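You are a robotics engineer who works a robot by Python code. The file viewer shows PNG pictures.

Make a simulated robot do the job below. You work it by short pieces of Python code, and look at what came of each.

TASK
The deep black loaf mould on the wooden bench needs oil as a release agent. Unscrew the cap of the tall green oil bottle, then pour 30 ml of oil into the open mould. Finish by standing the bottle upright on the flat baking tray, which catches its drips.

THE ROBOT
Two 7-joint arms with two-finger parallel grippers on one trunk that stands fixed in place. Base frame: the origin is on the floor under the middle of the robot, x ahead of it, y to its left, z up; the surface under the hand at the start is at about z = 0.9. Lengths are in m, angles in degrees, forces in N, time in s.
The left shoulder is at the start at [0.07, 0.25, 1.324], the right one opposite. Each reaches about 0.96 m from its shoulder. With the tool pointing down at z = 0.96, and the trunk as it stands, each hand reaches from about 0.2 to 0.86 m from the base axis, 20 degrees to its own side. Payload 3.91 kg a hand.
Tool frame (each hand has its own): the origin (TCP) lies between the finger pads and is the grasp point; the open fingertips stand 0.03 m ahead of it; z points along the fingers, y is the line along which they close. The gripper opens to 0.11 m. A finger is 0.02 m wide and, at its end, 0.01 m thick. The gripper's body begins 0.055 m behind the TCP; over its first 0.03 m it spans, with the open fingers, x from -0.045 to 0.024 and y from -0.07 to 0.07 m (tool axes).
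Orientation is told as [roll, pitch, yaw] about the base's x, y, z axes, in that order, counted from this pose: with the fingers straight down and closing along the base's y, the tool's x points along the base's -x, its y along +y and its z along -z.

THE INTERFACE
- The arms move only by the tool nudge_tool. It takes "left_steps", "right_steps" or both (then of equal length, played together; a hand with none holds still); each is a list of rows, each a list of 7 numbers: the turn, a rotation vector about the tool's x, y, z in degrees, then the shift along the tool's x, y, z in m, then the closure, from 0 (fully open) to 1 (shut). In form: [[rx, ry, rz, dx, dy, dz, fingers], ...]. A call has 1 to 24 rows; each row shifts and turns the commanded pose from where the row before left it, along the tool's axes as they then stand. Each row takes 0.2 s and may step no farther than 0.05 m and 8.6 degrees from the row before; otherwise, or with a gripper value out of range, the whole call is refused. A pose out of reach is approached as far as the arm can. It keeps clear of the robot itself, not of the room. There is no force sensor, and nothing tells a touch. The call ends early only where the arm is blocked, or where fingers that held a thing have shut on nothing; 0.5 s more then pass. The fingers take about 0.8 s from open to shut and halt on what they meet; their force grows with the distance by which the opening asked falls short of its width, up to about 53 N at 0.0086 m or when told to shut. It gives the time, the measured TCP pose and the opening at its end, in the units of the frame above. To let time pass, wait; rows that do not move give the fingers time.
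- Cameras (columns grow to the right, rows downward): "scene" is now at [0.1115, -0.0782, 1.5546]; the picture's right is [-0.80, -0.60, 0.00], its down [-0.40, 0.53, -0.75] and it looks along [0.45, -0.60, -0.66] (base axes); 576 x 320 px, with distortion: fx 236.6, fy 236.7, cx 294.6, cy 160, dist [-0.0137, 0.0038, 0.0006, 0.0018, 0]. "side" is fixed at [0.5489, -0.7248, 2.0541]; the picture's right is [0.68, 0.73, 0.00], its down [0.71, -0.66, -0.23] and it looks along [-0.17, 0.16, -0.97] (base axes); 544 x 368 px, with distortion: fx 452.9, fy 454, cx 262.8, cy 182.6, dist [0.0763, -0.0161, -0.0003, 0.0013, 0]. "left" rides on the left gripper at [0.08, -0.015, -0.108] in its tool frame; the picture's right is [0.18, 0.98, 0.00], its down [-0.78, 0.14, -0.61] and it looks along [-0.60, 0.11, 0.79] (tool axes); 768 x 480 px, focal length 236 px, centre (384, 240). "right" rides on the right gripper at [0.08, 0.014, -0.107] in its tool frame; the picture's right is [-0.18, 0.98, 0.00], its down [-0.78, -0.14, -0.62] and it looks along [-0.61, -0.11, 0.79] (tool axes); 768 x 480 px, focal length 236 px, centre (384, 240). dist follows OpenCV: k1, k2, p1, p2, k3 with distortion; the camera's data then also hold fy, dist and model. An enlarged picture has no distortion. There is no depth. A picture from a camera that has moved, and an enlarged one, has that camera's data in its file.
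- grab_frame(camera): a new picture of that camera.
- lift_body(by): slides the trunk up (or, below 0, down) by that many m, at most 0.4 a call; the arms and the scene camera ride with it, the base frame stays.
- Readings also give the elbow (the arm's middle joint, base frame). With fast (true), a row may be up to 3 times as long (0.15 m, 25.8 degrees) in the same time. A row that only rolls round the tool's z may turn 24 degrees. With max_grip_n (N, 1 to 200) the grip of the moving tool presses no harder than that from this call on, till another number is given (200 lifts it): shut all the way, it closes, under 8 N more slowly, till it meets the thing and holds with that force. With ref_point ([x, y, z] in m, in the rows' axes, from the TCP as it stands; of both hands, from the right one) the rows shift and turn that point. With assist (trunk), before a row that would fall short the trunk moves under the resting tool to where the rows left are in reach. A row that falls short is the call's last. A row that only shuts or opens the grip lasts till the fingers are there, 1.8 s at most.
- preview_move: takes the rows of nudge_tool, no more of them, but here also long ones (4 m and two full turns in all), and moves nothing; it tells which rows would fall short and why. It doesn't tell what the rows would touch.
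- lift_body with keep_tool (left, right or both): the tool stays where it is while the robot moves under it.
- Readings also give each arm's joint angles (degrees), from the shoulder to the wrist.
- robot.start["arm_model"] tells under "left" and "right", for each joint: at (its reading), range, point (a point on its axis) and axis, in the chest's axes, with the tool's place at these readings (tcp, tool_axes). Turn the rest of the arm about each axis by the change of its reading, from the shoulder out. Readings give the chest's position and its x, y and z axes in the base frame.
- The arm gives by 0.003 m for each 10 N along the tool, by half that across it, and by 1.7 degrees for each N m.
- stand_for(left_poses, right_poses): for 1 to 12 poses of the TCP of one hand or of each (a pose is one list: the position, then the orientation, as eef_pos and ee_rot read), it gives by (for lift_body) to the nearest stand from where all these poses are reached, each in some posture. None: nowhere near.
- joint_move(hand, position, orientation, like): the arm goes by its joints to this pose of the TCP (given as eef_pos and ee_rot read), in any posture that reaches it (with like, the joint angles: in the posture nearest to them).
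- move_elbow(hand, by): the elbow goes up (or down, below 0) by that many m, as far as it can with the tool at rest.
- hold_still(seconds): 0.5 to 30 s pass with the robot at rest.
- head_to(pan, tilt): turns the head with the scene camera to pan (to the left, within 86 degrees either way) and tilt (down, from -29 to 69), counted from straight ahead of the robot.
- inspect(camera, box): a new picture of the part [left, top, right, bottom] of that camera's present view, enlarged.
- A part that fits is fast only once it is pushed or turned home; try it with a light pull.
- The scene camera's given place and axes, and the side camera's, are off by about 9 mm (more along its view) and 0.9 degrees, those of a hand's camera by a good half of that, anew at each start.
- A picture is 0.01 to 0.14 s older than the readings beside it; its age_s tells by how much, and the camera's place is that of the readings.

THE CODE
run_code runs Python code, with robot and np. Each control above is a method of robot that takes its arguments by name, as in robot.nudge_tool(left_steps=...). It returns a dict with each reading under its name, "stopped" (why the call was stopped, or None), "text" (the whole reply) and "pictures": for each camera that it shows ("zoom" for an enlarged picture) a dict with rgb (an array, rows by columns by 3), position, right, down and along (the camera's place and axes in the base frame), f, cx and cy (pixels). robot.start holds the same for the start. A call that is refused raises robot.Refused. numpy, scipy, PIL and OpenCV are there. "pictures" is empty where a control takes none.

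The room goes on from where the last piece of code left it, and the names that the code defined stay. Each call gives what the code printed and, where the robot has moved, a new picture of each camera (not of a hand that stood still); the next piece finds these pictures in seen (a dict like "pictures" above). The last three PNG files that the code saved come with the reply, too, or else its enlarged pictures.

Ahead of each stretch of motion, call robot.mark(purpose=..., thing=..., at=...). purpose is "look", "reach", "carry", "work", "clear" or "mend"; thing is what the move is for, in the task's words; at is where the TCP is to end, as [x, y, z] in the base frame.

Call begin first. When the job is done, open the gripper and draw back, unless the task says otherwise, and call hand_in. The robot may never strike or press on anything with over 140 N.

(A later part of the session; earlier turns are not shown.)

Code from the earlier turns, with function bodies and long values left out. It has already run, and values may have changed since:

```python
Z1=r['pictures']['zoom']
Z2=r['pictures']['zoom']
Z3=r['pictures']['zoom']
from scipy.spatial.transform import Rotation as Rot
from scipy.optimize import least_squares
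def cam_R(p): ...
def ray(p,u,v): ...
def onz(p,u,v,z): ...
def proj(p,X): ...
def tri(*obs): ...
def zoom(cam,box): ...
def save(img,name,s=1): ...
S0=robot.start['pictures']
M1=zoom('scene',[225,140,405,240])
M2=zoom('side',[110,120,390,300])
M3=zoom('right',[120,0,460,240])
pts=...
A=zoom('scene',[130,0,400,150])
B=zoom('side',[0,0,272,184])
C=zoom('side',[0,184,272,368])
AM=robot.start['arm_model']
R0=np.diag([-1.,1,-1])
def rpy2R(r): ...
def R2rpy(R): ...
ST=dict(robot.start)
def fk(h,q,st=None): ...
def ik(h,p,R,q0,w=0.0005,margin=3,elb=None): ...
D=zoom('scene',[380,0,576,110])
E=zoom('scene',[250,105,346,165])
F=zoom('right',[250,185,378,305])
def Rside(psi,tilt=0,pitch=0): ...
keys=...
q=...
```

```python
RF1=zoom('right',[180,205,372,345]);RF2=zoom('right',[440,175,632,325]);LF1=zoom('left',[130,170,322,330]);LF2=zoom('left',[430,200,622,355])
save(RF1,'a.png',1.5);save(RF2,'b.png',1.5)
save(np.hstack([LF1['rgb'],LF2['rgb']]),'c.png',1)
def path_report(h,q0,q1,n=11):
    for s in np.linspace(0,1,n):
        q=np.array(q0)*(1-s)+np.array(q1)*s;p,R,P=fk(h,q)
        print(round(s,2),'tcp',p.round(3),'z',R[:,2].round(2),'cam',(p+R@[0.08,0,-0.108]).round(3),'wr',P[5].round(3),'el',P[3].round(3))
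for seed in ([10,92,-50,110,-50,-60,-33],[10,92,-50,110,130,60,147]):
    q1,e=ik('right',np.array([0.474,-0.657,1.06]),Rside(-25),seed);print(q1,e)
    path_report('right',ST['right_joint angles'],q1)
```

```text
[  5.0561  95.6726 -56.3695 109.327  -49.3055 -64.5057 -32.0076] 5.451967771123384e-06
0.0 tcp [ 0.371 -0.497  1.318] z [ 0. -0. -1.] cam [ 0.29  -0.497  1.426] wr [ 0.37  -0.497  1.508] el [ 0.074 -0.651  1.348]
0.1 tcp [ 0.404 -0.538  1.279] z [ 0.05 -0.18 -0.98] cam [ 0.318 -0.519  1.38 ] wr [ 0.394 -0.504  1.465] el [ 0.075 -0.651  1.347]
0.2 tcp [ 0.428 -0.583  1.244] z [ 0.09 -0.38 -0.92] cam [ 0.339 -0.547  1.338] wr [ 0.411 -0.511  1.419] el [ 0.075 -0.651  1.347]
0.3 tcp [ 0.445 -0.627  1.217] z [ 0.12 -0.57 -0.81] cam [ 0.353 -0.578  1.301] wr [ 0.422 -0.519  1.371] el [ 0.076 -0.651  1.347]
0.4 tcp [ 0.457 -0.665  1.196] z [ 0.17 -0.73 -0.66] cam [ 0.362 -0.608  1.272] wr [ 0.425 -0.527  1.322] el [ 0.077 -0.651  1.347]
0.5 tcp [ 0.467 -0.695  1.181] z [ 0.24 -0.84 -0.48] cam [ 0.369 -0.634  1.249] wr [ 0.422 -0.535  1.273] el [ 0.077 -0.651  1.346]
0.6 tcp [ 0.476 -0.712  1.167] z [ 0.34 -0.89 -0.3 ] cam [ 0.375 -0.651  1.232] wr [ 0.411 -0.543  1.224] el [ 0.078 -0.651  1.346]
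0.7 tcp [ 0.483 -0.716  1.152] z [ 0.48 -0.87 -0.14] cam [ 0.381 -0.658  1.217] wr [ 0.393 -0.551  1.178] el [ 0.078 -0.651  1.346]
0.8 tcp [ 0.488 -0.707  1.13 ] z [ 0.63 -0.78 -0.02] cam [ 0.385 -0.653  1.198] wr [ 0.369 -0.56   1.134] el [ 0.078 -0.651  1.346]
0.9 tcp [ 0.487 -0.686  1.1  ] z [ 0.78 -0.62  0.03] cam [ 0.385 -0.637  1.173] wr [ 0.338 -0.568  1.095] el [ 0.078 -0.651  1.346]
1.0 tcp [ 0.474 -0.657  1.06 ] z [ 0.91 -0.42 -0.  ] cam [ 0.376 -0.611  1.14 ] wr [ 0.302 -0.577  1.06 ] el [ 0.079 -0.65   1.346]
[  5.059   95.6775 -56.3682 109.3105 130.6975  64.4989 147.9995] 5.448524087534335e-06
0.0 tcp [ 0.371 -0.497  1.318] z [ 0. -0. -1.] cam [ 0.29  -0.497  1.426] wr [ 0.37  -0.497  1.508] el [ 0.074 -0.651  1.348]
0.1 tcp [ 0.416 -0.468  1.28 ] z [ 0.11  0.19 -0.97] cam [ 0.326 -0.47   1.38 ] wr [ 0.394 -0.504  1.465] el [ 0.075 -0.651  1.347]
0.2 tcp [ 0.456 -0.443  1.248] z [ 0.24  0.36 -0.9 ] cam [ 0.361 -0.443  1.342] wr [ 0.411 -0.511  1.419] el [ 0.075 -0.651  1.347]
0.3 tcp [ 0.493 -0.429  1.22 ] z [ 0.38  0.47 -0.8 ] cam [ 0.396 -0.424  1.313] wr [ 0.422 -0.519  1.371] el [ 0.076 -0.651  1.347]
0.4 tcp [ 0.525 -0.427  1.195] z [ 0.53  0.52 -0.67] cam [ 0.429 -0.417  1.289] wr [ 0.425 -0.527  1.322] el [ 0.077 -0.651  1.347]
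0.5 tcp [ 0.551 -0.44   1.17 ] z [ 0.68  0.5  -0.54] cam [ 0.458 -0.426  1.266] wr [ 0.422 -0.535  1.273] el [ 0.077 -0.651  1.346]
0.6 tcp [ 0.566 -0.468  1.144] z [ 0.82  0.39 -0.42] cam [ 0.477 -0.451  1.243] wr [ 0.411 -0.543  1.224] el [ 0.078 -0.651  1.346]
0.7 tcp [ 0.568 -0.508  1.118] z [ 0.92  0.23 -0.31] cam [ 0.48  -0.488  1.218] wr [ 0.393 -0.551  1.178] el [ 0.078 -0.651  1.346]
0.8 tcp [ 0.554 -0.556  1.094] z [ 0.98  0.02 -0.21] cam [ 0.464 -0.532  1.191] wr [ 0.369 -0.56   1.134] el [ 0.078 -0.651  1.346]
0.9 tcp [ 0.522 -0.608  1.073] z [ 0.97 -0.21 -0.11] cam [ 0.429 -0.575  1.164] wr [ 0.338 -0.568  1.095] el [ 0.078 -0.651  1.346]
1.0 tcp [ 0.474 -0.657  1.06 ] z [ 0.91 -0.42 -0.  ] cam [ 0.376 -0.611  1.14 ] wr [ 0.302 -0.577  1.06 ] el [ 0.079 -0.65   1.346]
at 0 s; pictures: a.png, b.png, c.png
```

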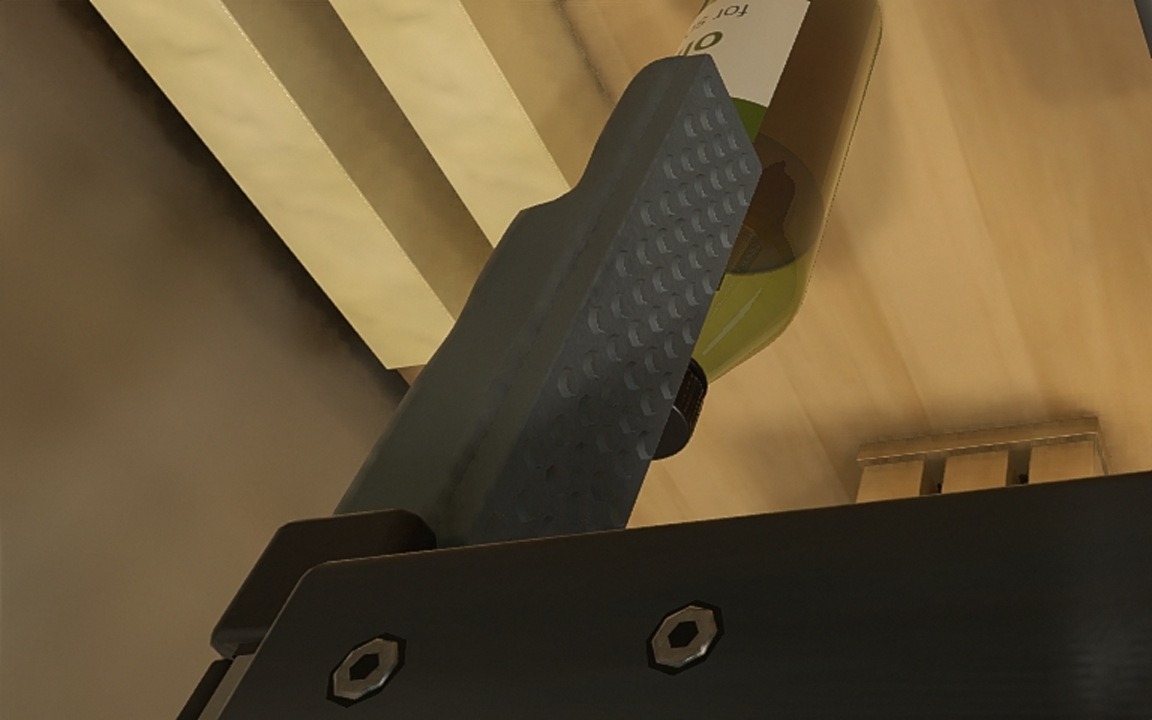

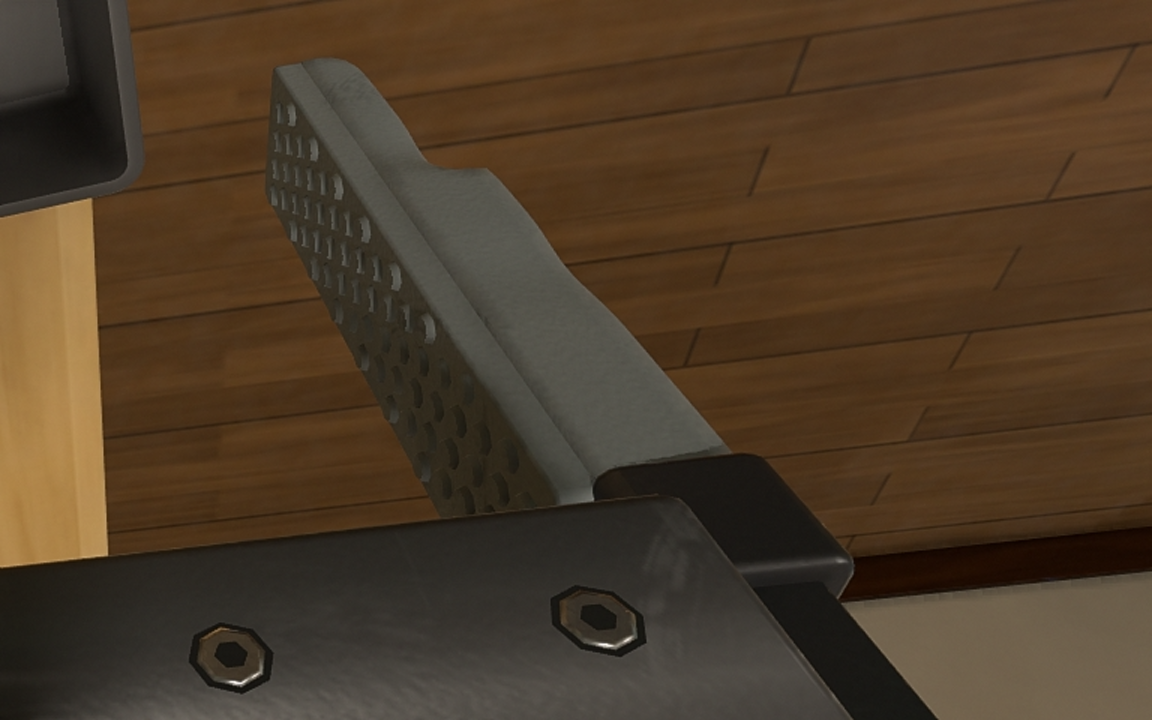

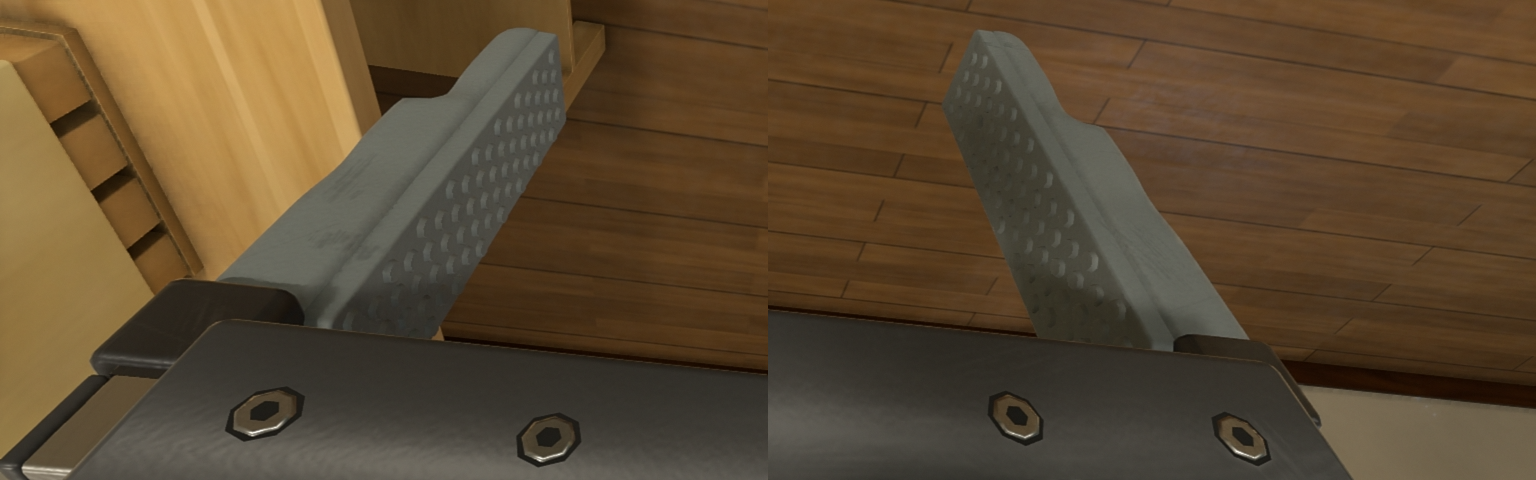

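```python
def tool(st,h): return np.array(st[h+'_eef_pos'],float),rpy2R(st[h+'_ee_rot'])
NOM={}
for h in ('left','right'):
    p,R=tool(robot.start,h); c=S0[h]
    NOM[h]=(R.T@(c['position']-p),R.T@cam_R(c)); print(h,NOM[h])
def pj(pic,t,Rc,X):
    c=(np.atleast_2d(X)-t)@Rc
    return np.c_[pic['f']*c[:,0]/c[:,2]+pic['cx'],pic['f']*c[:,1]/c[:,2]+pic['cy']]
def res(x):
    bx,bz,b1,b2,hw,tz=x[12:18]; zz=x[18:22]; e=[]
    w=0.055
    O={'right':[(RF1,709/1.5,54/1.5,[hw,-w,tz],1.5),(RF1,763/1.5,172/1.5,[-hw,-w,tz],1.5),(RF1,366/1.5,668/1.5,[bx,-b2,bz],.7),(RF1,684/1.5,635/1.5,[bx,-b1,bz],.7),
     (RF2,274/1.5,67/1.5,[hw,w,tz],1.5),(RF2,266/1.5,196/1.5,[-hw,w,tz],1.5),(RF2,230/1.5,655/1.5,[bx,b1,bz],.7),(RF2,598/1.5,618/1.5,[bx,b2,bz],.7),(RF1,626/1.5,527/1.5,[-hw,-w,zz[0]],2),(RF2,441/1.5,517/1.5,[-hw,w,zz[1]],2)],
     'left':[(LF1,557,34,[hw,-w,tz],1.5),(LF1,566,120,[-hw,-w,tz],1.5),(LF1,265,411,[bx,-b2,bz],.7),(LF1,548,438,[bx,-b1,bz],.7),
     (LF2,975-768,31,[hw,w,tz],1.5),(LF2,942-768,107,[-hw,w,tz],1.5),(LF2,1016-768,416,[bx,b1,bz],.7),(LF2,1242-768,437,[bx,b2,bz],.7),(LF1,433,340,[-hw,-w,zz[2]],2),(LF2,1038-768,337,[-hw,w,zz[3]],2)]}
    for i,h in enumerate(('right','left')):
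        t=NOM[h][0]+x[6*i:6*i+3]; Rc=Rot.from_rotvec(x[6*i+3:6*i+6]).as_matrix()@NOM[h][1]
        for pic,u,v,X,s in O[h]: e+=list((pj(pic,t,Rc,np.array(X))[0]-[u,v])/s)
        e+=list(x[6*i:6*i+3]/0.003)+list(x[6*i+3:6*i+6]/0.006)
    e+=[(hw-0.01)/0.0004,(tz-0.03)/0.0005,(bx-0.024)/0.002]
    return np.array(e)
x0=np.r_[np.zeros(12),0.024,-0.06,0.025,0.045,0.01,0.03,[-0.02]*4]
s=least_squares(res,x0,x_scale=0.001);print(s.x,'\n',s.fun.round(1)); print(np.sqrt(np.diag(np.linalg.inv(s.jac.T@s.jac))))
CAL={h:(NOM[h][0]+s.x[6*i:6*i+3],Rot.from_rotvec(s.x[6*i+3:6*i+6]).as_matrix()@NOM[h][1]) for i,h in enumerate(('right','left'))}
res_grip=res; xgrip=s.x.copy()
def fix(pic,h):
    Rt=cam_R(pic)@NOM[h][1].T; pt=pic['position']-Rt@NOM[h][0]
    Rc=Rt@CAL[h][1]; q=dict(pic); q['position']=pt+Rt@CAL[h][0]; q['right'],q['down'],q['along']=Rc.T; return q
# scene camera check on right finger tips
p,R=tool(robot.start,'right')
print(proj(A,[p+R@[sx*0.01,0.065,0.03] for sx in (-1,1)]+[p+R@[sx*0.01,-0.055,0.03] for sx in (-1,1)])*2)
```

```text
left (array([ 0.0813, -0.0162, -0.1061]), array([[ 0.1772, -0.7768, -0.6043],
       [ 0.9842,  0.1377,  0.1116],
       [-0.0035, -0.6145,  0.7889]]))
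right (array([ 0.0796,  0.0154, -0.1066]), array([[-0.1783, -0.7735, -0.6082],
       [ 0.984 , -0.1415, -0.1085],
       [-0.0021, -0.6178,  0.7863]]))
[ 0.0034 -0.0029  0.0038  0.0011 -0.0012 -0.006  -0.0075  0.0068  0.0104 -0.0012  0.0001  0.0092  0.0226 -0.0629  0.025   0.0455  0.0096  0.0296
 -0.0286 -0.0287 -0.0287 -0.0286] 
 [ 0.6  0.3  0.5 -0.2 -0.1 -0.2 -0.2  0.3 -0.3  0.3 -0.3 -0.6  0.2  0.2 -0.1 -0.3  0.3  0.1 -0.2  0.1  1.1 -1.   1.3  0.2 -0.2 -1.   0.3  0.1 -0.1
  1.4 -0.3  0.3  0.7 -0.8  0.7 -1.  -0.6 -0.1  0.2  0.4 -0.4  0.2 -0.8 -0.5  0.1 -0.  -2.5  2.3  3.5 -0.2  0.   1.5 -0.9 -0.8 -0.7]
[0.0004 0.0003 0.0006 0.0013 0.0034 0.0018 0.0004 0.0002 0.0006 0.001  0.0034 0.0015 0.0007 0.0007 0.0003 0.0005 0.0001 0.0005 0.0006 0.0006 0.0006
 0.0006]
[[693.6311 501.6544]
 [724.9058 513.8787]
 [816.947  416.9653]
 [846.2396 426.3325]]
at 0 s; pictures: none, as the robot has not moved
```

```python
def boxpts(lo,hi,n=4):
    g=np.meshgrid(*[np.linspace(a,b,n) for a,b in zip(lo,hi)]); return np.stack([a.ravel() for a in g],1)
def handpts(h,w=0.11):
    c=CAL[h][0]
    return np.vstack([boxpts([-.01,w/2,-.055],[.01,w/2+.015,.03]),boxpts([-.01,-w/2-.015,-.055],[.01,-w/2,.03]),
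      boxpts([-.045,-.07,-.115],[.024,.07,-.055],6),boxpts([-.042,-.042,-.19],[.042,.042,-.115]),boxpts(c+[-.015,-.025,-.04],c+[.04,.025,.015])])
def sdbox(X,lo,hi):
    lo=np.array(lo);hi=np.array(hi);d=np.abs(X-(lo+hi)/2)-(hi-lo)/2
    return np.linalg.norm(np.maximum(d,0),axis=1)+np.minimum(d.max(1),0)
def sdcyl(X,c,r,z1):
    d=np.c_[np.linalg.norm(X[:,:2]-c,axis=1)-r,X[:,2]-z1]
    return np.linalg.norm(np.maximum(d,0),axis=1)+np.minimum(d.max(1),0)
OBS={'bench':lambda X:sdbox(X,[-1,-1.1,.85],[1.33,-.41,.905]),'mould':lambda X:sdbox(X,[.35,-.54,.9],[.602,-.398,.98]),
'tray':lambda X:sdbox(X,[.178,-.86,.9],[.413,-.58,.932]),'jug':lambda X:sdcyl(X,[.09,-.53],.06,1.06),'jugh':lambda X:sdcyl(X,[.11,-.61],.03,1.05),
'pot':lambda X:sdcyl(X,[-.187,-.624],.17,1.1),'soap':lambda X:sdbox(X,[.45,-.97,.9],[.75,-.805,.972]),'shelf':lambda X:sdbox(X,[-1,-1.1,1.41],[1.0,-.82,1.56]),
'block':lambda X:sdbox(X,[.87,-.79,.9],[1.13,-.6,1.25]),'bottle':lambda X:sdcyl(X,[.565,-.699],.042,1.17),'lav':lambda X:sdcyl(X,[.15,-.9],.03,1.02)}
def clear(h,q,w=0.11,skip=()):
    p,R,P=fk(h,q); X=handpts(h,w)@R.T+p
    Xa=np.vstack([np.linspace(P[1],P[3],8),np.linspace(P[3],P[5],8)])
    return {k:min(f(X).min(),f(Xa).min()-.06) for k,f in OBS.items() if k not in skip}
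def clear_path(h,qs,w=0.11,skip=()):
    L=[clear(h,q,w,skip) for q in qs]; return {k:round(float(min(l[k] for l in L)),3) for k in L[0]}
B0=np.array([0.565,-0.699,0.903])
for psi,d in ((-25,.15),(-25,.17),(-30,.15),(-35,.15)):
  for seed in ([10,95,-55,115,-50,-65,-33],[10,95,-55,115,130,65,147]):
    Rg=Rside(psi); pre=B0-d*Rg[:,2]; pre[2]=1.075
    q1,e=ik('right',pre,Rg,seed);print(psi,d,pre,q1.round(0),round(e,3))
    print('  ',clear_path('right',np.linspace(ST['right_joint angles'],q1,40)))
print(R2rpy(Rside(-30)),np.abs(rpy2R(R2rpy(Rside(-30)))-Rside(-30)).max())
```

```text
-25 0.15 [ 0.4291 -0.6356  1.075 ] [  6. 101. -63. 117. -50. -72. -30.] 0.0
   {'bench': 0.11, 'mould': 0.05, 'tray': 0.085, 'jug': 0.044, 'jugh': 0.059, 'pot': 0.163, 'soap': 0.13, 'shelf': 0.115, 'block': 0.35, 'bottle': 0.007, 'lav': 0.259}
-25 0.15 [ 0.4291 -0.6356  1.075 ] [  6. 101. -63. 117. 130.  72. 150.] 0.0
   {'bench': 0.11, 'mould': 0.049, 'tray': 0.085, 'jug': 0.044, 'jugh': 0.06, 'pot': 0.164, 'soap': 0.134, 'shelf': 0.115, 'block': 0.283, 'bottle': 0.031, 'lav': 0.259}
-25 0.17 [ 0.4109 -0.6272  1.075 ] [  5. 102. -65. 120. -51. -75. -29.] 0.0
   {'bench': 0.11, 'mould': 0.05, 'tray': 0.087, 'jug': 0.031, 'jugh': 0.051, 'pot': 0.156, 'soap': 0.136, 'shelf': 0.115, 'block': 0.364, 'bottle': 0.02, 'lav': 0.258}
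-25 0.17 [ 0.4109 -0.6272  1.075 ] [  5. 102. -65. 120. 129.  75. 151.] 0.0
   {'bench': 0.11, 'mould': 0.048, 'tray': 0.087, 'jug': 0.031, 'jugh': 0.051, 'pot': 0.156, 'soap': 0.144, 'shelf': 0.115, 'block': 0.294, 'bottle': 0.047, 'lav': 0.258}
-30 0.15 [ 0.4351 -0.624   1.075 ] [  6.  99. -61. 120. -44. -75. -37.] 0.0
   {'bench': 0.11, 'mould': 0.05, 'tray': 0.092, 'jug': 0.049, 'jugh': 0.075, 'pot': 0.166, 'soap': 0.134, 'shelf': 0.117, 'block': 0.347, 'bottle': 0.006, 'lav': 0.282}
-30 0.15 [ 0.4351 -0.624   1.075 ] [  6.  99. -61. 120. 136.  75. 143.] 0.0
   {'bench': 0.11, 'mould': 0.05, 'tray': 0.092, 'jug': 0.049, 'jugh': 0.075, 'pot': 0.166, 'soap': 0.143, 'shelf': 0.117, 'block': 0.281, 'bottle': 0.037, 'lav': 0.282}
-35 0.15 [ 0.4421 -0.613   1.075 ] [  7.  95. -58. 121. -38. -79. -44.] 0.0
   {'bench': 0.11, 'mould': 0.05, 'tray': 0.098, 'jug': 0.059, 'jugh': 0.085, 'pot': 0.166, 'soap': 0.14, 'shelf': 0.121, 'block': 0.343, 'bottle': 0.007, 'lav': 0.29}
-35 0.15 [ 0.4421 -0.613   1.075 ] [  7.  95. -58. 121. 142.  79. 136.] 0.0
   {'bench': 0.11, 'mould': 0.05, 'tray': 0.098, 'jug': 0.059, 'jugh': 0.085, 'pot': 0.166, 'soap': 0.152, 'shelf': 0.121, 'block': 0.277, 'bottle': 0.041, 'lav': 0.29}
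solution.py:74: UserWarning: Gimbal lock detected. Setting third angle to zero since it is not possible to uniquely determine all angles.
[-150.   90.    0.] 1.249000902703301e-16
at 0 s; pictures: none, as the robot has not moved
```

```python
import warnings; warnings.filterwarnings('ignore')
for psi,pre in ((-30,[.42,-.60,1.10]),(-30,[.41,-.60,1.11]),(-33,[.415,-.595,1.11]),(-30,[.405,-.59,1.10])):
    q1,e=ik('right',np.array(pre),Rside(psi),[10,95,-55,115,-50,-65,-33]);print(psi,pre,q1.round(0),round(e,3))
    print('  ',clear_path('right',np.linspace(ST['right_joint angles'],q1,40)))
for psi in (-25,-30,-35):
    q2,e=ik('right',np.array([.565,-.699,1.015]),Rside(psi),q1); print(q2.round(0),clear_path('right',[q2]))
# bottle heights from the scene picture
def hz(pic,u,v,c,r,side=-1):
    o,d=ray(pic,u,v); a=d[:2]@d[:2]; b=d[:2]@(o[:2]-c[:2]); cc=(o[:2]-c[:2])@(o[:2]-c[:2])-r*r
    t=(-b+side*np.sqrt(max(b*b-a*cc,0)))/a; return o+t*d
cb=np.array([.569,-.701])
for n,u,v,sd in (('base',557,610,-1),('lab lo',581,513,-1),('lab hi',582,283,-1),('level f',555,305,-1),('level b',555,186,1),('lab hi b',497,173,1)):
    print(n,hz(E,u/2,v/2,cb,.04,sd))
```

```text
-30 [0.42, -0.6, 1.1] [  7. 102. -62. 126. -42. -78. -39.] 0.0
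   {'bench': 0.135, 'mould': 0.075, 'tray': 0.123, 'jug': 0.053, 'jugh': 0.088, 'pot': 0.174, 'soap': 0.164, 'shelf': 0.115, 'block': 0.361, 'bottle': 0.029, 'lav': 0.292}
-30 [0.41, -0.6, 1.11] [  7. 104. -63. 128. -42. -79. -37.] 0.0
   {'bench': 0.145, 'mould': 0.085, 'tray': 0.133, 'jug': 0.049, 'jugh': 0.09, 'pot': 0.175, 'soap': 0.172, 'shelf': 0.115, 'block': 0.37, 'bottle': 0.039, 'lav': 0.288}
-33 [0.415, -0.595, 1.11] [  8. 102. -61. 129. -39. -81. -41.] 0.0
   {'bench': 0.145, 'mould': 0.085, 'tray': 0.133, 'jug': 0.061, 'jugh': 0.099, 'pot': 0.178, 'soap': 0.175, 'shelf': 0.115, 'block': 0.368, 'bottle': 0.037, 'lav': 0.292}
-30 [0.405, -0.59, 1.1] [  6. 103. -63. 128. -43. -81. -38.] 0.0
   {'bench': 0.135, 'mould': 0.075, 'tray': 0.123, 'jug': 0.043, 'jugh': 0.084, 'pot': 0.168, 'soap': 0.17, 'shelf': 0.115, 'block': 0.373, 'bottle': 0.039, 'lav': 0.286}
[ 19.  81. -59.  89. -53. -50. -35.] {'bench': 0.05, 'mould': 0.026, 'tray': 0.023, 'jug': 0.084, 'jugh': 0.074, 'pot': 0.134, 'soap': 0.045, 'shelf': 0.179, 'block': 0.248, 'bottle': 0.013, 'lav': 0.22}
[ 20.  80. -58.  90. -47. -53. -41.] {'bench': 0.05, 'mould': 0.013, 'tray': 0.023, 'jug': 0.081, 'jugh': 0.075, 'pot': 0.131, 'soap': 0.045, 'shelf': 0.185, 'block': 0.244, 'bottle': 0.013, 'lav': 0.226}
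[ 21.  78. -58.  91. -42. -57. -46.] {'bench': 0.05, 'mould': 0.001, 'tray': 0.023, 'jug': 0.08, 'jugh': 0.076, 'pot': 0.129, 'soap': 0.046, 'shelf': 0.192, 'block': 0.24, 'bottle': 0.013, 'lav': 0.232}
base [ 0.545  -0.669   0.9025]
lab lo [ 0.5385 -0.6751  0.9506]
lab hi [ 0.5392 -0.6744  1.055 ]
level f [ 0.5462 -0.6681  1.0462]
level b [ 0.5939 -0.7323  1.0448]
lab hi b [ 0.6069 -0.7137  1.0549]
at 0 s; pictures: none, as the robot has not moved
```

```python
def upd(r):
    global ST
    ST={**ST,**{k:v for k,v in r.items() if k!='pictures'}}
    return r
robot.mark(purpose="reach",thing="tall green oil bottle",at=[0.565,-0.699,1.015])
r=upd(robot.joint_move(hand='right',position=[0.41,-0.60,1.11],orientation=[float(a) for a in R2rpy(Rside(-30))],like=[7,104,-63,128,-42,-79,-37]))
print(r['text'])
```

```text
clock: 4.5
left_eef_pos: [0.6182, -0.0148, 1.3536]
left_ee_rot: [0.0, 0.1, 0.1]
left_gripper_width: 0.1099
left_joint angles: [111.8, 10.7, -89.5, 73.0, -70.7, 100.4, -115.8]
left_elbow: [0.4389, 0.3026, 1.4697]
right_eef_pos: [0.4098, -0.6008, 1.1107]
right_ee_rot: [-0.4, 89.9, 149.8]
right_gripper_width: 0.1097
right_joint angles: [6.7, 105.0, -63.0, 128.5, -42.5, -79.5, -36.8]
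right_elbow: [0.0688, -0.6431, 1.4123]
trunk travel left (down, up): [-0.759, 0.181]
chest position: [0.0034, -0.0032, 1.3219]
chest axes: [[1.0, 0.0, -0.003], [0.0, 1.0, 0.0018], [0.003, -0.0018, 1.0]]
head pan, tilt: [-53.2, 40.9]
at 5 s; pictures: scene, right, side
```

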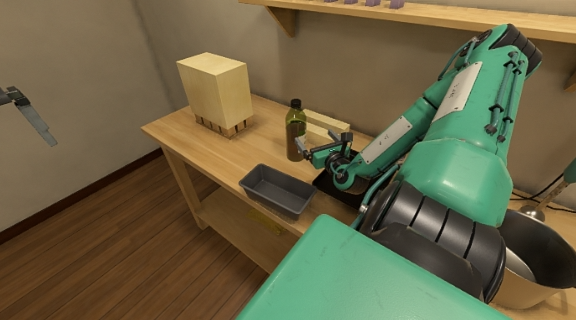

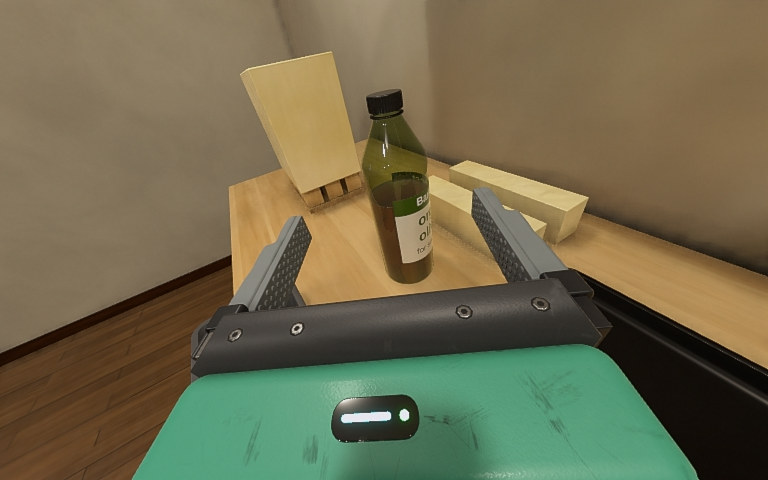

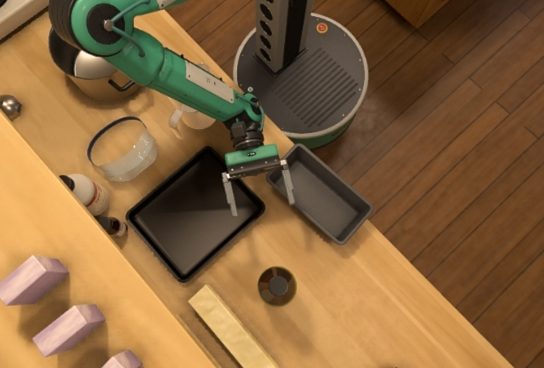

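```python
ST1=dict(ST); S1=dict(seen)
P1a=zoom('right',[328,82,456,162]);P1b=zoom('right',[332,150,460,230]);P1c=zoom('right',[340,210,468,290])
P1s=zoom('scene',[248,94,344,147]);P1full=zoom('right',[230,40,600,290])
save(P1a,'a.png',1.5);save(P1b,'b.png',1.5);save(P1c,'c.png',1.5)
for p in (P1a,P1b,P1c,S1['right']): print({a:b for a,b in p.items() if a!='rgb'})
```

```text
{'position': array([ 0.3099, -0.5597,  1.1902]), 'right': array([-0.4889, -0.8537, -0.1793]), 'down': array([-0.4668,  0.4296, -0.7729]), 'along': array([ 0.7369, -0.2942, -0.6087]), 'f': 1417.5, 'cx': 336.0, 'cy': 948.0, 'age_s': 0.025}
{'position': array([ 0.3099, -0.5597,  1.1902]), 'right': array([-0.4889, -0.8537, -0.1793]), 'down': array([-0.4668,  0.4296, -0.7729]), 'along': array([ 0.7369, -0.2942, -0.6087]), 'f': 1417.5, 'cx': 312.0, 'cy': 540.0, 'age_s': 0.025}
{'position': array([ 0.3099, -0.5597,  1.1902]), 'right': array([-0.4889, -0.8537, -0.1793]), 'down': array([-0.4668,  0.4296, -0.7729]), 'along': array([ 0.7369, -0.2942, -0.6087]), 'f': 1417.5, 'cx': 264.0, 'cy': 180.0, 'age_s': 0.025}
{'position': array([ 0.3099, -0.5597,  1.1902]), 'right': array([-0.4889, -0.8537, -0.1793]), 'down': array([-0.4668,  0.4296, -0.7729]), 'along': array([ 0.7369, -0.2942, -0.6087]), 'f': 236.2, 'cx': 384.0, 'cy': 240.0, 'age_s': 0.025}
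at 5 s; pictures: a.png, b.png, c.png
```

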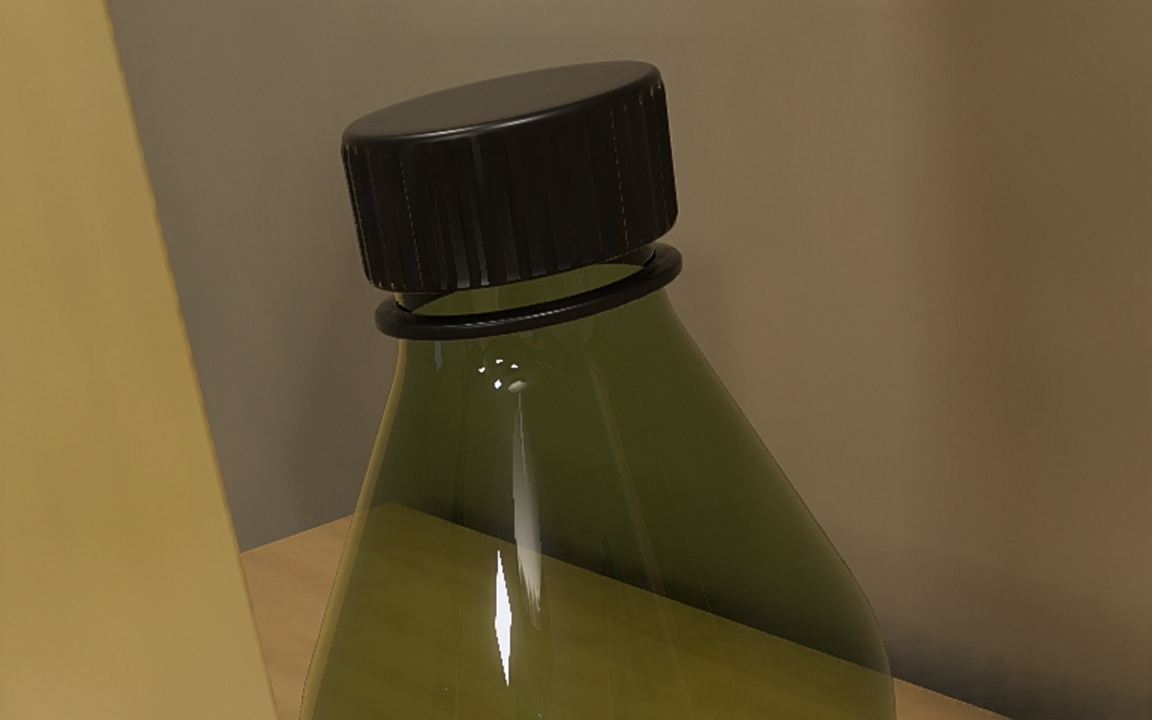

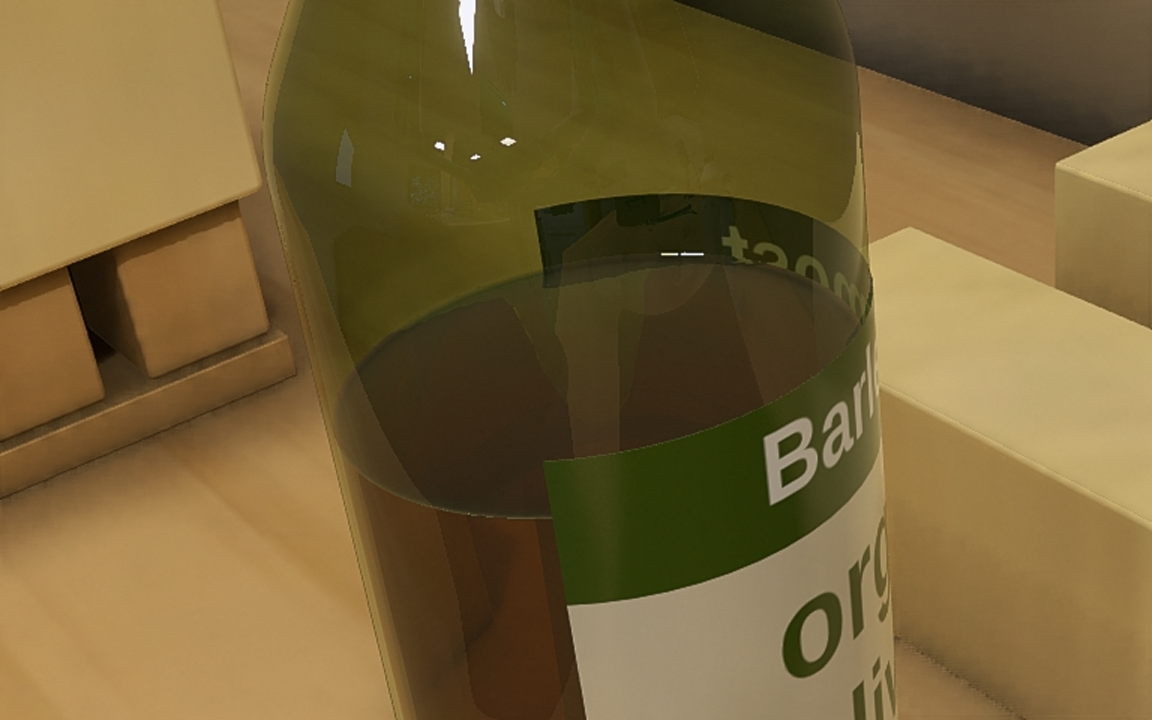

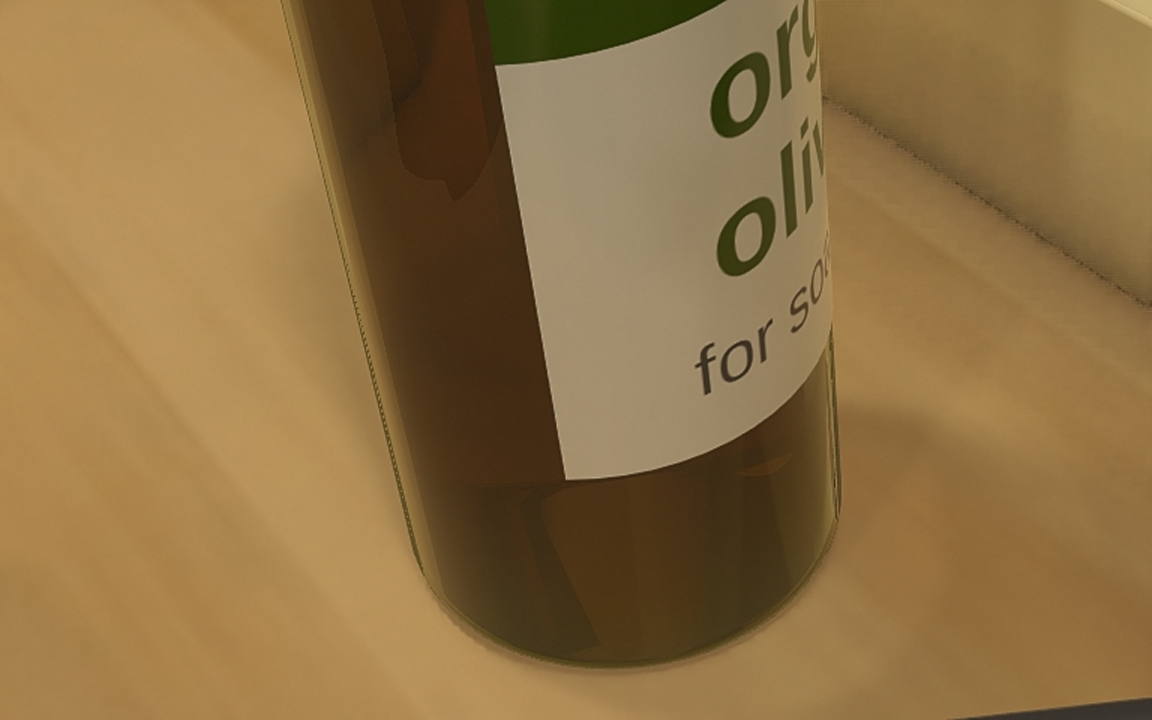

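```python
P1side=zoom('side',[200,140,336,232])
save(P1s,'a.png',2);save(P1full,'b.png',1.5);save(P1side,'c.png',2)
```

```text
at 5 s; pictures: a.png, b.png, c.png
```

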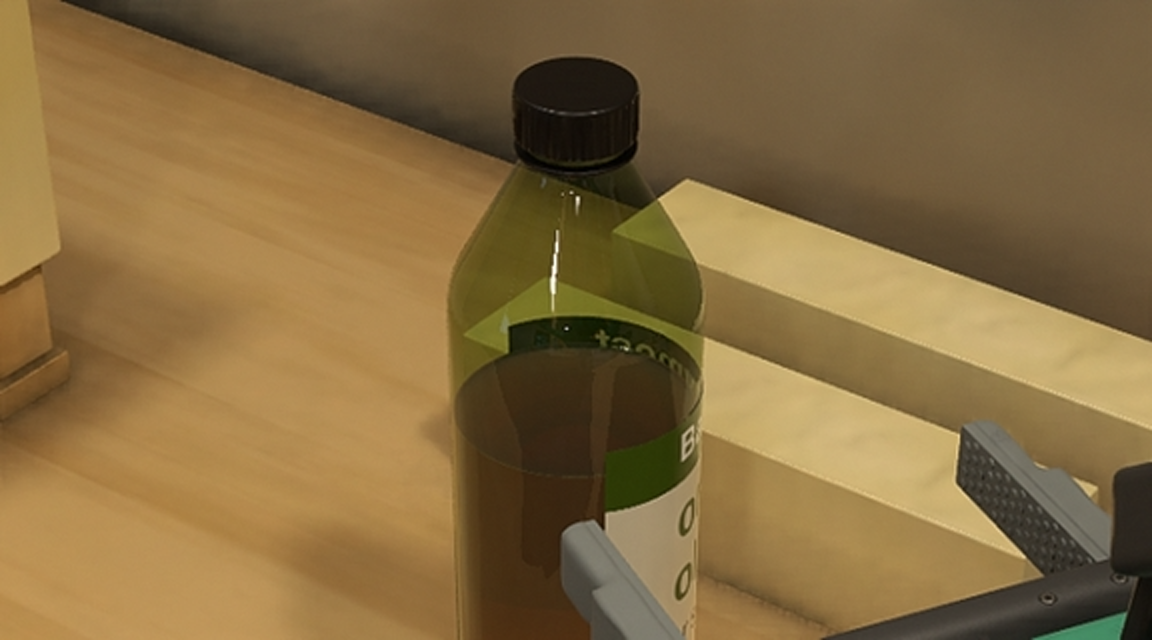

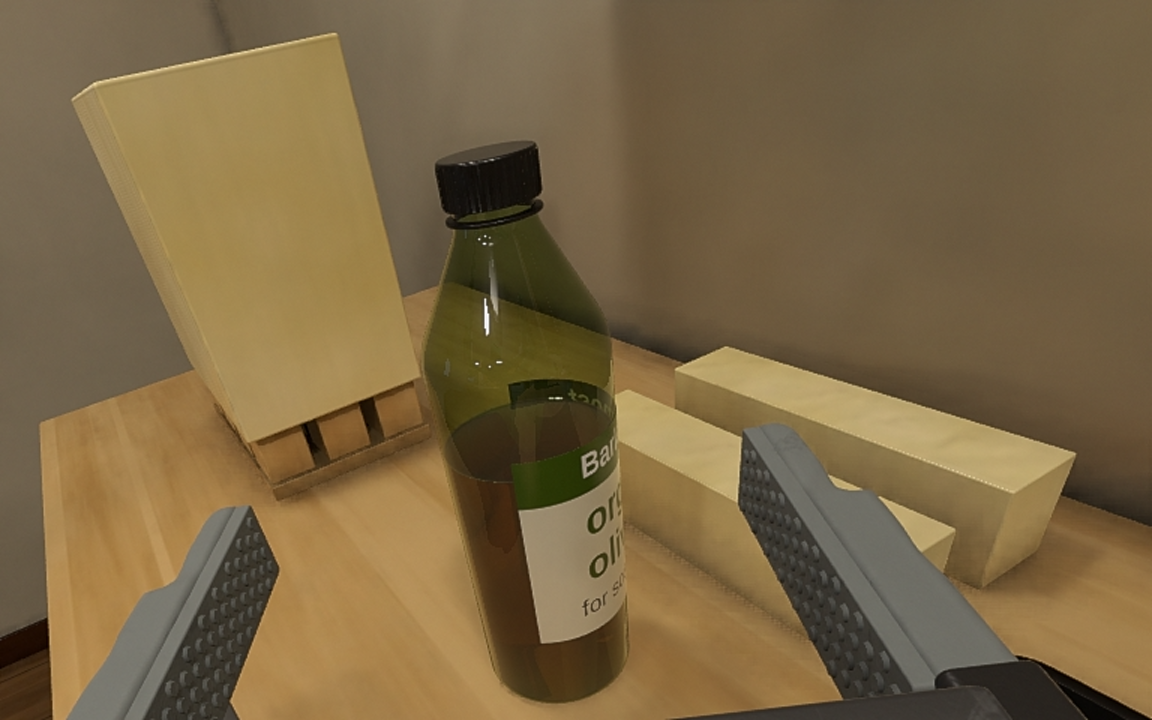

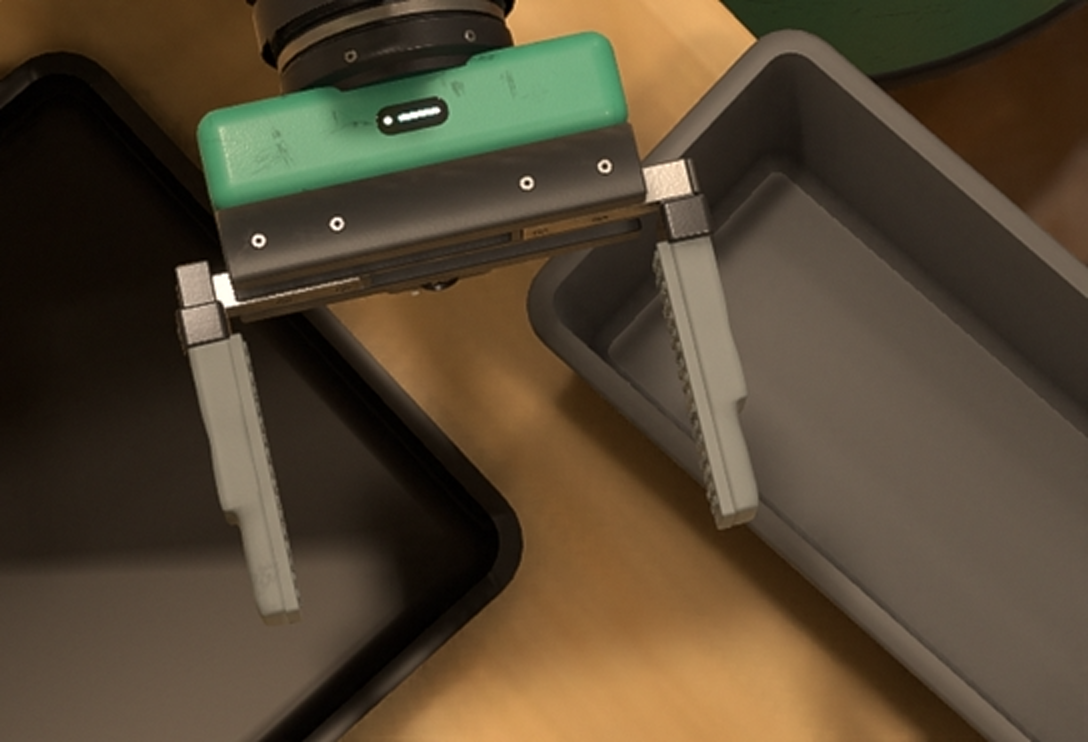

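```python
bx,bz,b1,b2,hw,tz=xgrip[12:18]; w=0.055
STATES={0:dict(robot.start),1:ST1}
# obs: (cam,state,pic,u,v,target) ; target = name or (hand,[tool xyz])
OB=[]
def add(cam,st,pic,s,L):
    for t,u,v in L: OB.append((cam,st,pic,u/s,v/s,t))
add('right',1,P1b,1.5,[('LA',544,461),('LB',567,605),('LD',534,209)])
add('right',1,P1c,1.5,[('LC',566,479)])
add('right',0,F,1.5,[('LB',572,245),('LC',621,122)])
add('scene',0,E,2,[('LA',582,283),('LB',582,336),('LC',581,513),('f+-',656,41),('f--',1131,209),('f-+',1071,265),('f-+b',1057,390),('n--',1019,316),('n-+',953,378),('n-+b',940,505)])
add('scene',1,P1s,2,[('LD',509,324),('cap',576,84),(('right',[bx,b1,bz]),1047,598),(('right',[bx,b2,bz]),1118,577),(('right',[hw,w,tz]),961,429),(('right',[-hw,w,tz]),957,481)])
add('right',1,P1a,1.5,[('cap',501,98)])
add('side',0,Z2,1,[('cap',265,191)])
add('right',1,P1full,1.5,[('f+-',726,347),('f--',1075,453),('f-+',1014,493),('f-+b',984,587),('n--',954,529),('k1',338,35),('k2',95,83),('k3',72,99),('k4',250,443),('k5',420,376),('bc',40,424)])
add('scene',0,A,2,[('k1',501,274),('k2',372,324),('k3',202,266),('k4',423,553),('k5',529,491),('bc',51,546),(('right',[bx,b2,bz]),768,321),(('right',[bx,b1,bz]),793,308),(('right',[bx,-b1,bz]),849,279),(('right',[bx,-b2,bz]),869,268)])
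add('right',0,M3,1.5,[('f--',233,592),('f-+',301,580),('f-+b',352,541),('n--',361,571),('n-+',432,559),('n-+b',467,520),('mf+-',893,606),('m+-',882,670),('m++',1040,643),('m-+',995,270),('m--',787,328)])
add('side',0,M2,2,[('n-+',376,661),('n--',303,724),('mf+-',882,483),('m+-',897,506),('m++',1025,365),('m-+',733,112),('m--',607,243)])
add('scene',0,M1,2,[('mf+-',243,255),('m+-',228,151),('m++',90,279),('m-+',470,472),('m--',593,312)])
add('side',1,P1side,2,[(('right',[bx,b2,bz]),258,241),(('right',[bx,b1,bz]),336,224),(('right',[bx,-b1,bz]),527,183),(('right',[bx,-b2,bz]),604,166),(('right',[hw,w,tz]),299,611),(('right',[hw,-w,tz]),718,517)])
GR=[('right',0,RF1,1.5,[([hw,-w,tz],709,54),([-hw,-w,tz],763,172),([bx,-b2,bz],366,668),([bx,-b1,bz],684,635)]),
('right',0,RF2,1.5,[([hw,w,tz],274,67),([-hw,w,tz],266,196),([bx,b1,bz],230,655),([bx,b2,bz],598,618)]),
('left',0,LF1,1,[([hw,-w,tz],557,34),([-hw,-w,tz],566,120),([bx,-b2,bz],265,411),([bx,-b1,bz],548,438)]),
('left',0,LF2,1,[([hw,w,tz],207,31),([-hw,w,tz],174,107),([bx,b1,bz],248,416),([bx,b2,bz],474,437)])]
for cam,st,pic,sc,L in GR: add(cam,st,pic,sc,[((cam,t),u,v) for t,u,v in L])
def bundle(verbose=True):
    names=sorted({o[5] for o in OB if isinstance(o[5],str)})
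    X0=np.array([tri(*[(o[2],o[3],o[4]) for o in OB if o[5]==n])[0] for n in names])
    cams=['right','left','scene','side']; sk=[(s,h) for s in STATES for h in ('right','left')]
    n1=24+6*len(sk)
    T0={k:tool(STATES[k[0]],k[1]) for k in sk}; CR={c:cam_R(S0[c]) for c in cams}
    def unpack(x):
        T={k:(T0[k][0]+x[24+6*i:27+6*i],Rot.from_rotvec(x[27+6*i:30+6*i]).as_matrix()@T0[k][1]) for i,k in enumerate(sk)}
        Cm={}
        for i,c in enumerate(cams):
            t0,Rc=NOM[c] if c in NOM else (S0[c]['position'],CR[c])
            Cm[c]=(t0+x[6*i:6*i+3],Rot.from_rotvec(x[6*i+3:6*i+6]).as_matrix()@Rc)
        return T,Cm,dict(zip(names,x[n1:].reshape(-1,3)))
    def f(x):
        T,Cm,W=unpack(x);e=[]
        for cam,st,pic,u,v,t in OB:
            X=W[t] if isinstance(t,str) else T[st,t[0]][0]+T[st,t[0]][1]@np.array(t[1])
            tc,Rc=Cm[cam]
            if cam in NOM: p,R=T[st,cam]; tc=p+R@tc; Rc=R@Rc
            e.append((pj(pic,tc,Rc,X)[0]-[u,v])/1.0)
        e.append((x[:24].reshape(-1,6)/np.array([.005]*3+[.008]*3)).ravel()); e.append((x[24:n1].reshape(-1,6)/np.array([.0004]*3+[.0015]*3)).ravel())
        return np.concatenate(e)
    s=least_squares(f,np.r_[np.zeros(n1),X0.ravel()],x_scale=0.001,loss='soft_l1')
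    T,Cm,W=unpack(s.x)
    if verbose:
        print(s.x[:n1].reshape(-1,6))
        for n in names: print(n,W[n])
        r=s.fun[:2*len(OB)].reshape(-1,2); print('rms',r.std(),[(o[0],o[1],o[5] if isinstance(o[5],str) else 'g',e.round(1)) for o,e in zip(OB,r) if np.abs(e).max()>2])
    return T,Cm,W
T,Cm,W=bundle()
```

```text
[[ 0.0036 -0.003   0.0039  0.0009 -0.0039 -0.0075]
 [-0.0075  0.0068  0.0104 -0.0014  0.0001  0.0083]
 [-0.0084  0.0066 -0.0023 -0.0027 -0.0083 -0.0022]
 [ 0.0024  0.0002 -0.0192  0.0014  0.0009  0.0073]
 [ 0.0001 -0.0003 -0.     -0.0005 -0.0051  0.0005]
 [-0.      0.     -0.     -0.      0.     -0.    ]
 [-0.0001  0.0002  0.0001  0.0001  0.0026 -0.0007]
 [ 0.      0.     -0.      0.     -0.      0.    ]]
LA [ 0.5345 -0.6714  1.0566]
LB [ 0.5338 -0.6707  1.0345]
LC [ 0.5339 -0.6709  0.9543]
LD [ 0.6046 -0.7126  1.0567]
bc [ 1.3403 -0.4126  0.8998]
cap [ 0.5657 -0.6981  1.1611]
f+- [ 0.7023 -0.9626  0.9694]
f-+ [ 0.4549 -0.9101  0.9686]
f-+b [ 0.4526 -0.9088  0.907 ]
f-- [ 0.4554 -0.9641  0.9684]
k1 [ 0.8834 -0.7718  1.2101]
k2 [ 0.8818 -0.6089  1.2109]
k3 [ 1.1495 -0.6076  1.211 ]
k4 [ 0.8835 -0.6091  0.9621]
k5 [ 0.8849 -0.7718  0.9626]
m++ [ 0.5901 -0.4022  0.9689]
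m+- [ 0.5985 -0.5207  0.97  ]
m-+ [ 0.3524 -0.422   0.9691]
m-- [ 0.3602 -0.5389  0.9709]
mf+- [ 0.5829 -0.5067  0.9045]
n-+ [ 0.4552 -0.8106  0.9689]
n-+b [ 0.456  -0.8171  0.9   ]
n-- [ 0.4552 -0.8643  0.9687]
rms 0.6514595001221772 [('right', 0, 'm++', array([-1. , -3.9])), ('side', 1, 'g', array([ 0.1, -2.4]))]
at 5 s; pictures: none, as the robot has not moved
```

```python
for st,S in ((robot.start,S0),(ST1,S1)):
    p,R=tool(st,'right'); c=S['right']; print(R.T@(c['position']-p),(R.T@cam_R(c)).T.ravel())
    p,R,_=fk('right',st['right_joint angles'],st); print('  fk',R.T@(c['position']-p),(R.T@cam_R(c)).T.ravel())
g=robot.grab_frame(camera='left'); c=g['pictures']['left']; print({a:b for a,b in c.items() if a!='rgb'}); print({a:b for a,b in S1['scene'].items() if a!='rgb'})
print(g['text'])
```

```text
[ 0.0796  0.0154 -0.1066] [-0.1783  0.984  -0.0021 -0.7735 -0.1415 -0.6178 -0.6082 -0.1085  0.7863]
  fk [ 0.0742  0.0131 -0.1053] [-0.1775  0.9841 -0.0034 -0.7775 -0.1424 -0.6125 -0.6033 -0.1061  0.7905]
[ 0.0793  0.014  -0.1073] [-0.1793  0.9838  0.0003 -0.774  -0.1408 -0.6173 -0.6073 -0.1109  0.7867]
  fk [ 0.0784  0.014  -0.1027] [-0.1794  0.9838  0.0006 -0.7734 -0.1406 -0.6182 -0.608  -0.1114  0.7861]
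{'position': array([ 0.5371, -0.0311,  1.4597]), 'right': array([-0.1788,  0.9838,  0.0029]), 'down': array([0.7772, 0.1394, 0.6137]), 'along': array([ 0.6034,  0.112 , -0.7896]), 'f': 236.2, 'cx': 384.0, 'cy': 240.0, 'age_s': 0.024}
{'position': array([ 0.111 , -0.0782,  1.5544]), 'right': array([-0.8005, -0.5994,  0.0013]), 'down': array([-0.395 ,  0.5259, -0.7533]), 'along': array([ 0.4508, -0.6035, -0.6577]), 'f': 236.6, 'cx': 294.6, 'cy': 160.0, 'fy': 236.7, 'dist': array([-0.0137,  0.0038,  0.0006,  0.0018,  0.    ]), 'model': 'radial', 'age_s': 0.038}
taken
at 5 s; pictures: none, as the robot has not moved
```

```python
CAL={h:Cm[h] for h in ('left','right')}
def bfix(pic,cam,st):
    tc,Rc=Cm[cam]
    if cam in NOM: p,R=T[st,cam]; tc=p+R@tc; Rc=R@Rc
    q=dict(pic); q['position']=tc; q['right'],q['down'],q['along']=Rc.T; return q
def sil(pic,u,v,c,ax=np.array([0,0,1.])):
    o,d=ray(pic,u,v); n=np.cross(d,ax); n/=np.linalg.norm(n); r=(o-c)@n
    t,hh,_=np.linalg.solve(np.c_[d,-ax,-n],c-o); return r,hh
c=np.array([.5657,-.6981,0])
a,b,cc=[bfix(p,'right',1) for p in (P1a,P1b,P1c)]
for pic,L in ((a,[(341,148),(364,275),(665,85),(678,215),(374,320),(683,262),(399,343),(667,292),(385,410),(352,520),(317,630),(720,380),(790,490),(862,590),(886,650)]),(b,[(263,120),(280,230),(340,480),(397,715),(858,70),(868,230),(898,700)]),(cc,[(282,5),(350,280),(415,550),(841,490)])):
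    for u,v in L: print((u,v),np.round(sil(pic,u/1.5,v/1.5,c),4))
print('level',[hz(b,u/1.5,v/1.5,c,.039,sd) for u,v,sd in ((520,518,-1),(420,503,-1),(690,255,1),(450,301,1))])
print('base',hz(cc,610/1.5,672/1.5,c,.039,-1),'cap low',hz(a,520/1.5,280/1.5,c,.0195,-1),'cap top',hz(a,500/1.5,124/1.5,c,.0185,-1))
print(np.linalg.norm(W['LA'][:2]-c[:2]),np.linalg.norm(W['LD'][:2]-c[:2]))
```

```text
(341, 148) [-0.0192  1.1595]
(364, 275) [-0.0193  1.1462]
(665, 85) [0.0187 1.1592]
(678, 215) [0.0186 1.146 ]
(374, 320) [-0.0191  1.1412]
(683, 262) [0.0186 1.1409]
(399, 343) [-0.0167  1.1382]
(667, 292) [0.0163 1.138 ]
(385, 410) [-0.0199  1.1311]
(352, 520) [-0.0267  1.1194]
(317, 630) [-0.0341  1.1072]
(720, 380) [0.0216 1.1273]
(790, 490) [0.0289 1.1133]
(862, 590) [0.0371 1.1   ]
(886, 650) [0.0396 1.0919]
(263, 120) [-0.0394  1.0949]
(280, 230) [-0.0406  1.0796]
(340, 480) [-0.0406  1.0396]
(397, 715) [-0.0404  0.9954]
(858, 70) [0.0404 1.0876]
(868, 230) [0.0405 1.065 ]
(898, 700) [0.041  0.9835]
(282, 5) [-0.0408  1.0282]
(350, 280) [-0.0404  0.9732]
(415, 550) [-0.0403  0.9068]
(841, 490) [0.0403 0.9074]
level [array([ 0.5398, -0.669 ,  1.0466]), array([ 0.5537, -0.661 ,  1.0465]), array([ 0.5878, -0.7302,  1.0472]), array([ 0.6046, -0.6949,  1.0473])]
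base [ 0.5352 -0.6738  0.9037] cap low [ 0.5491 -0.6879  1.1458] cap top [ 0.5497 -0.6887  1.1609]
0.041061493234573504 0.041478175681522504
at 5 s; pictures: none, as the robot has not moved
```

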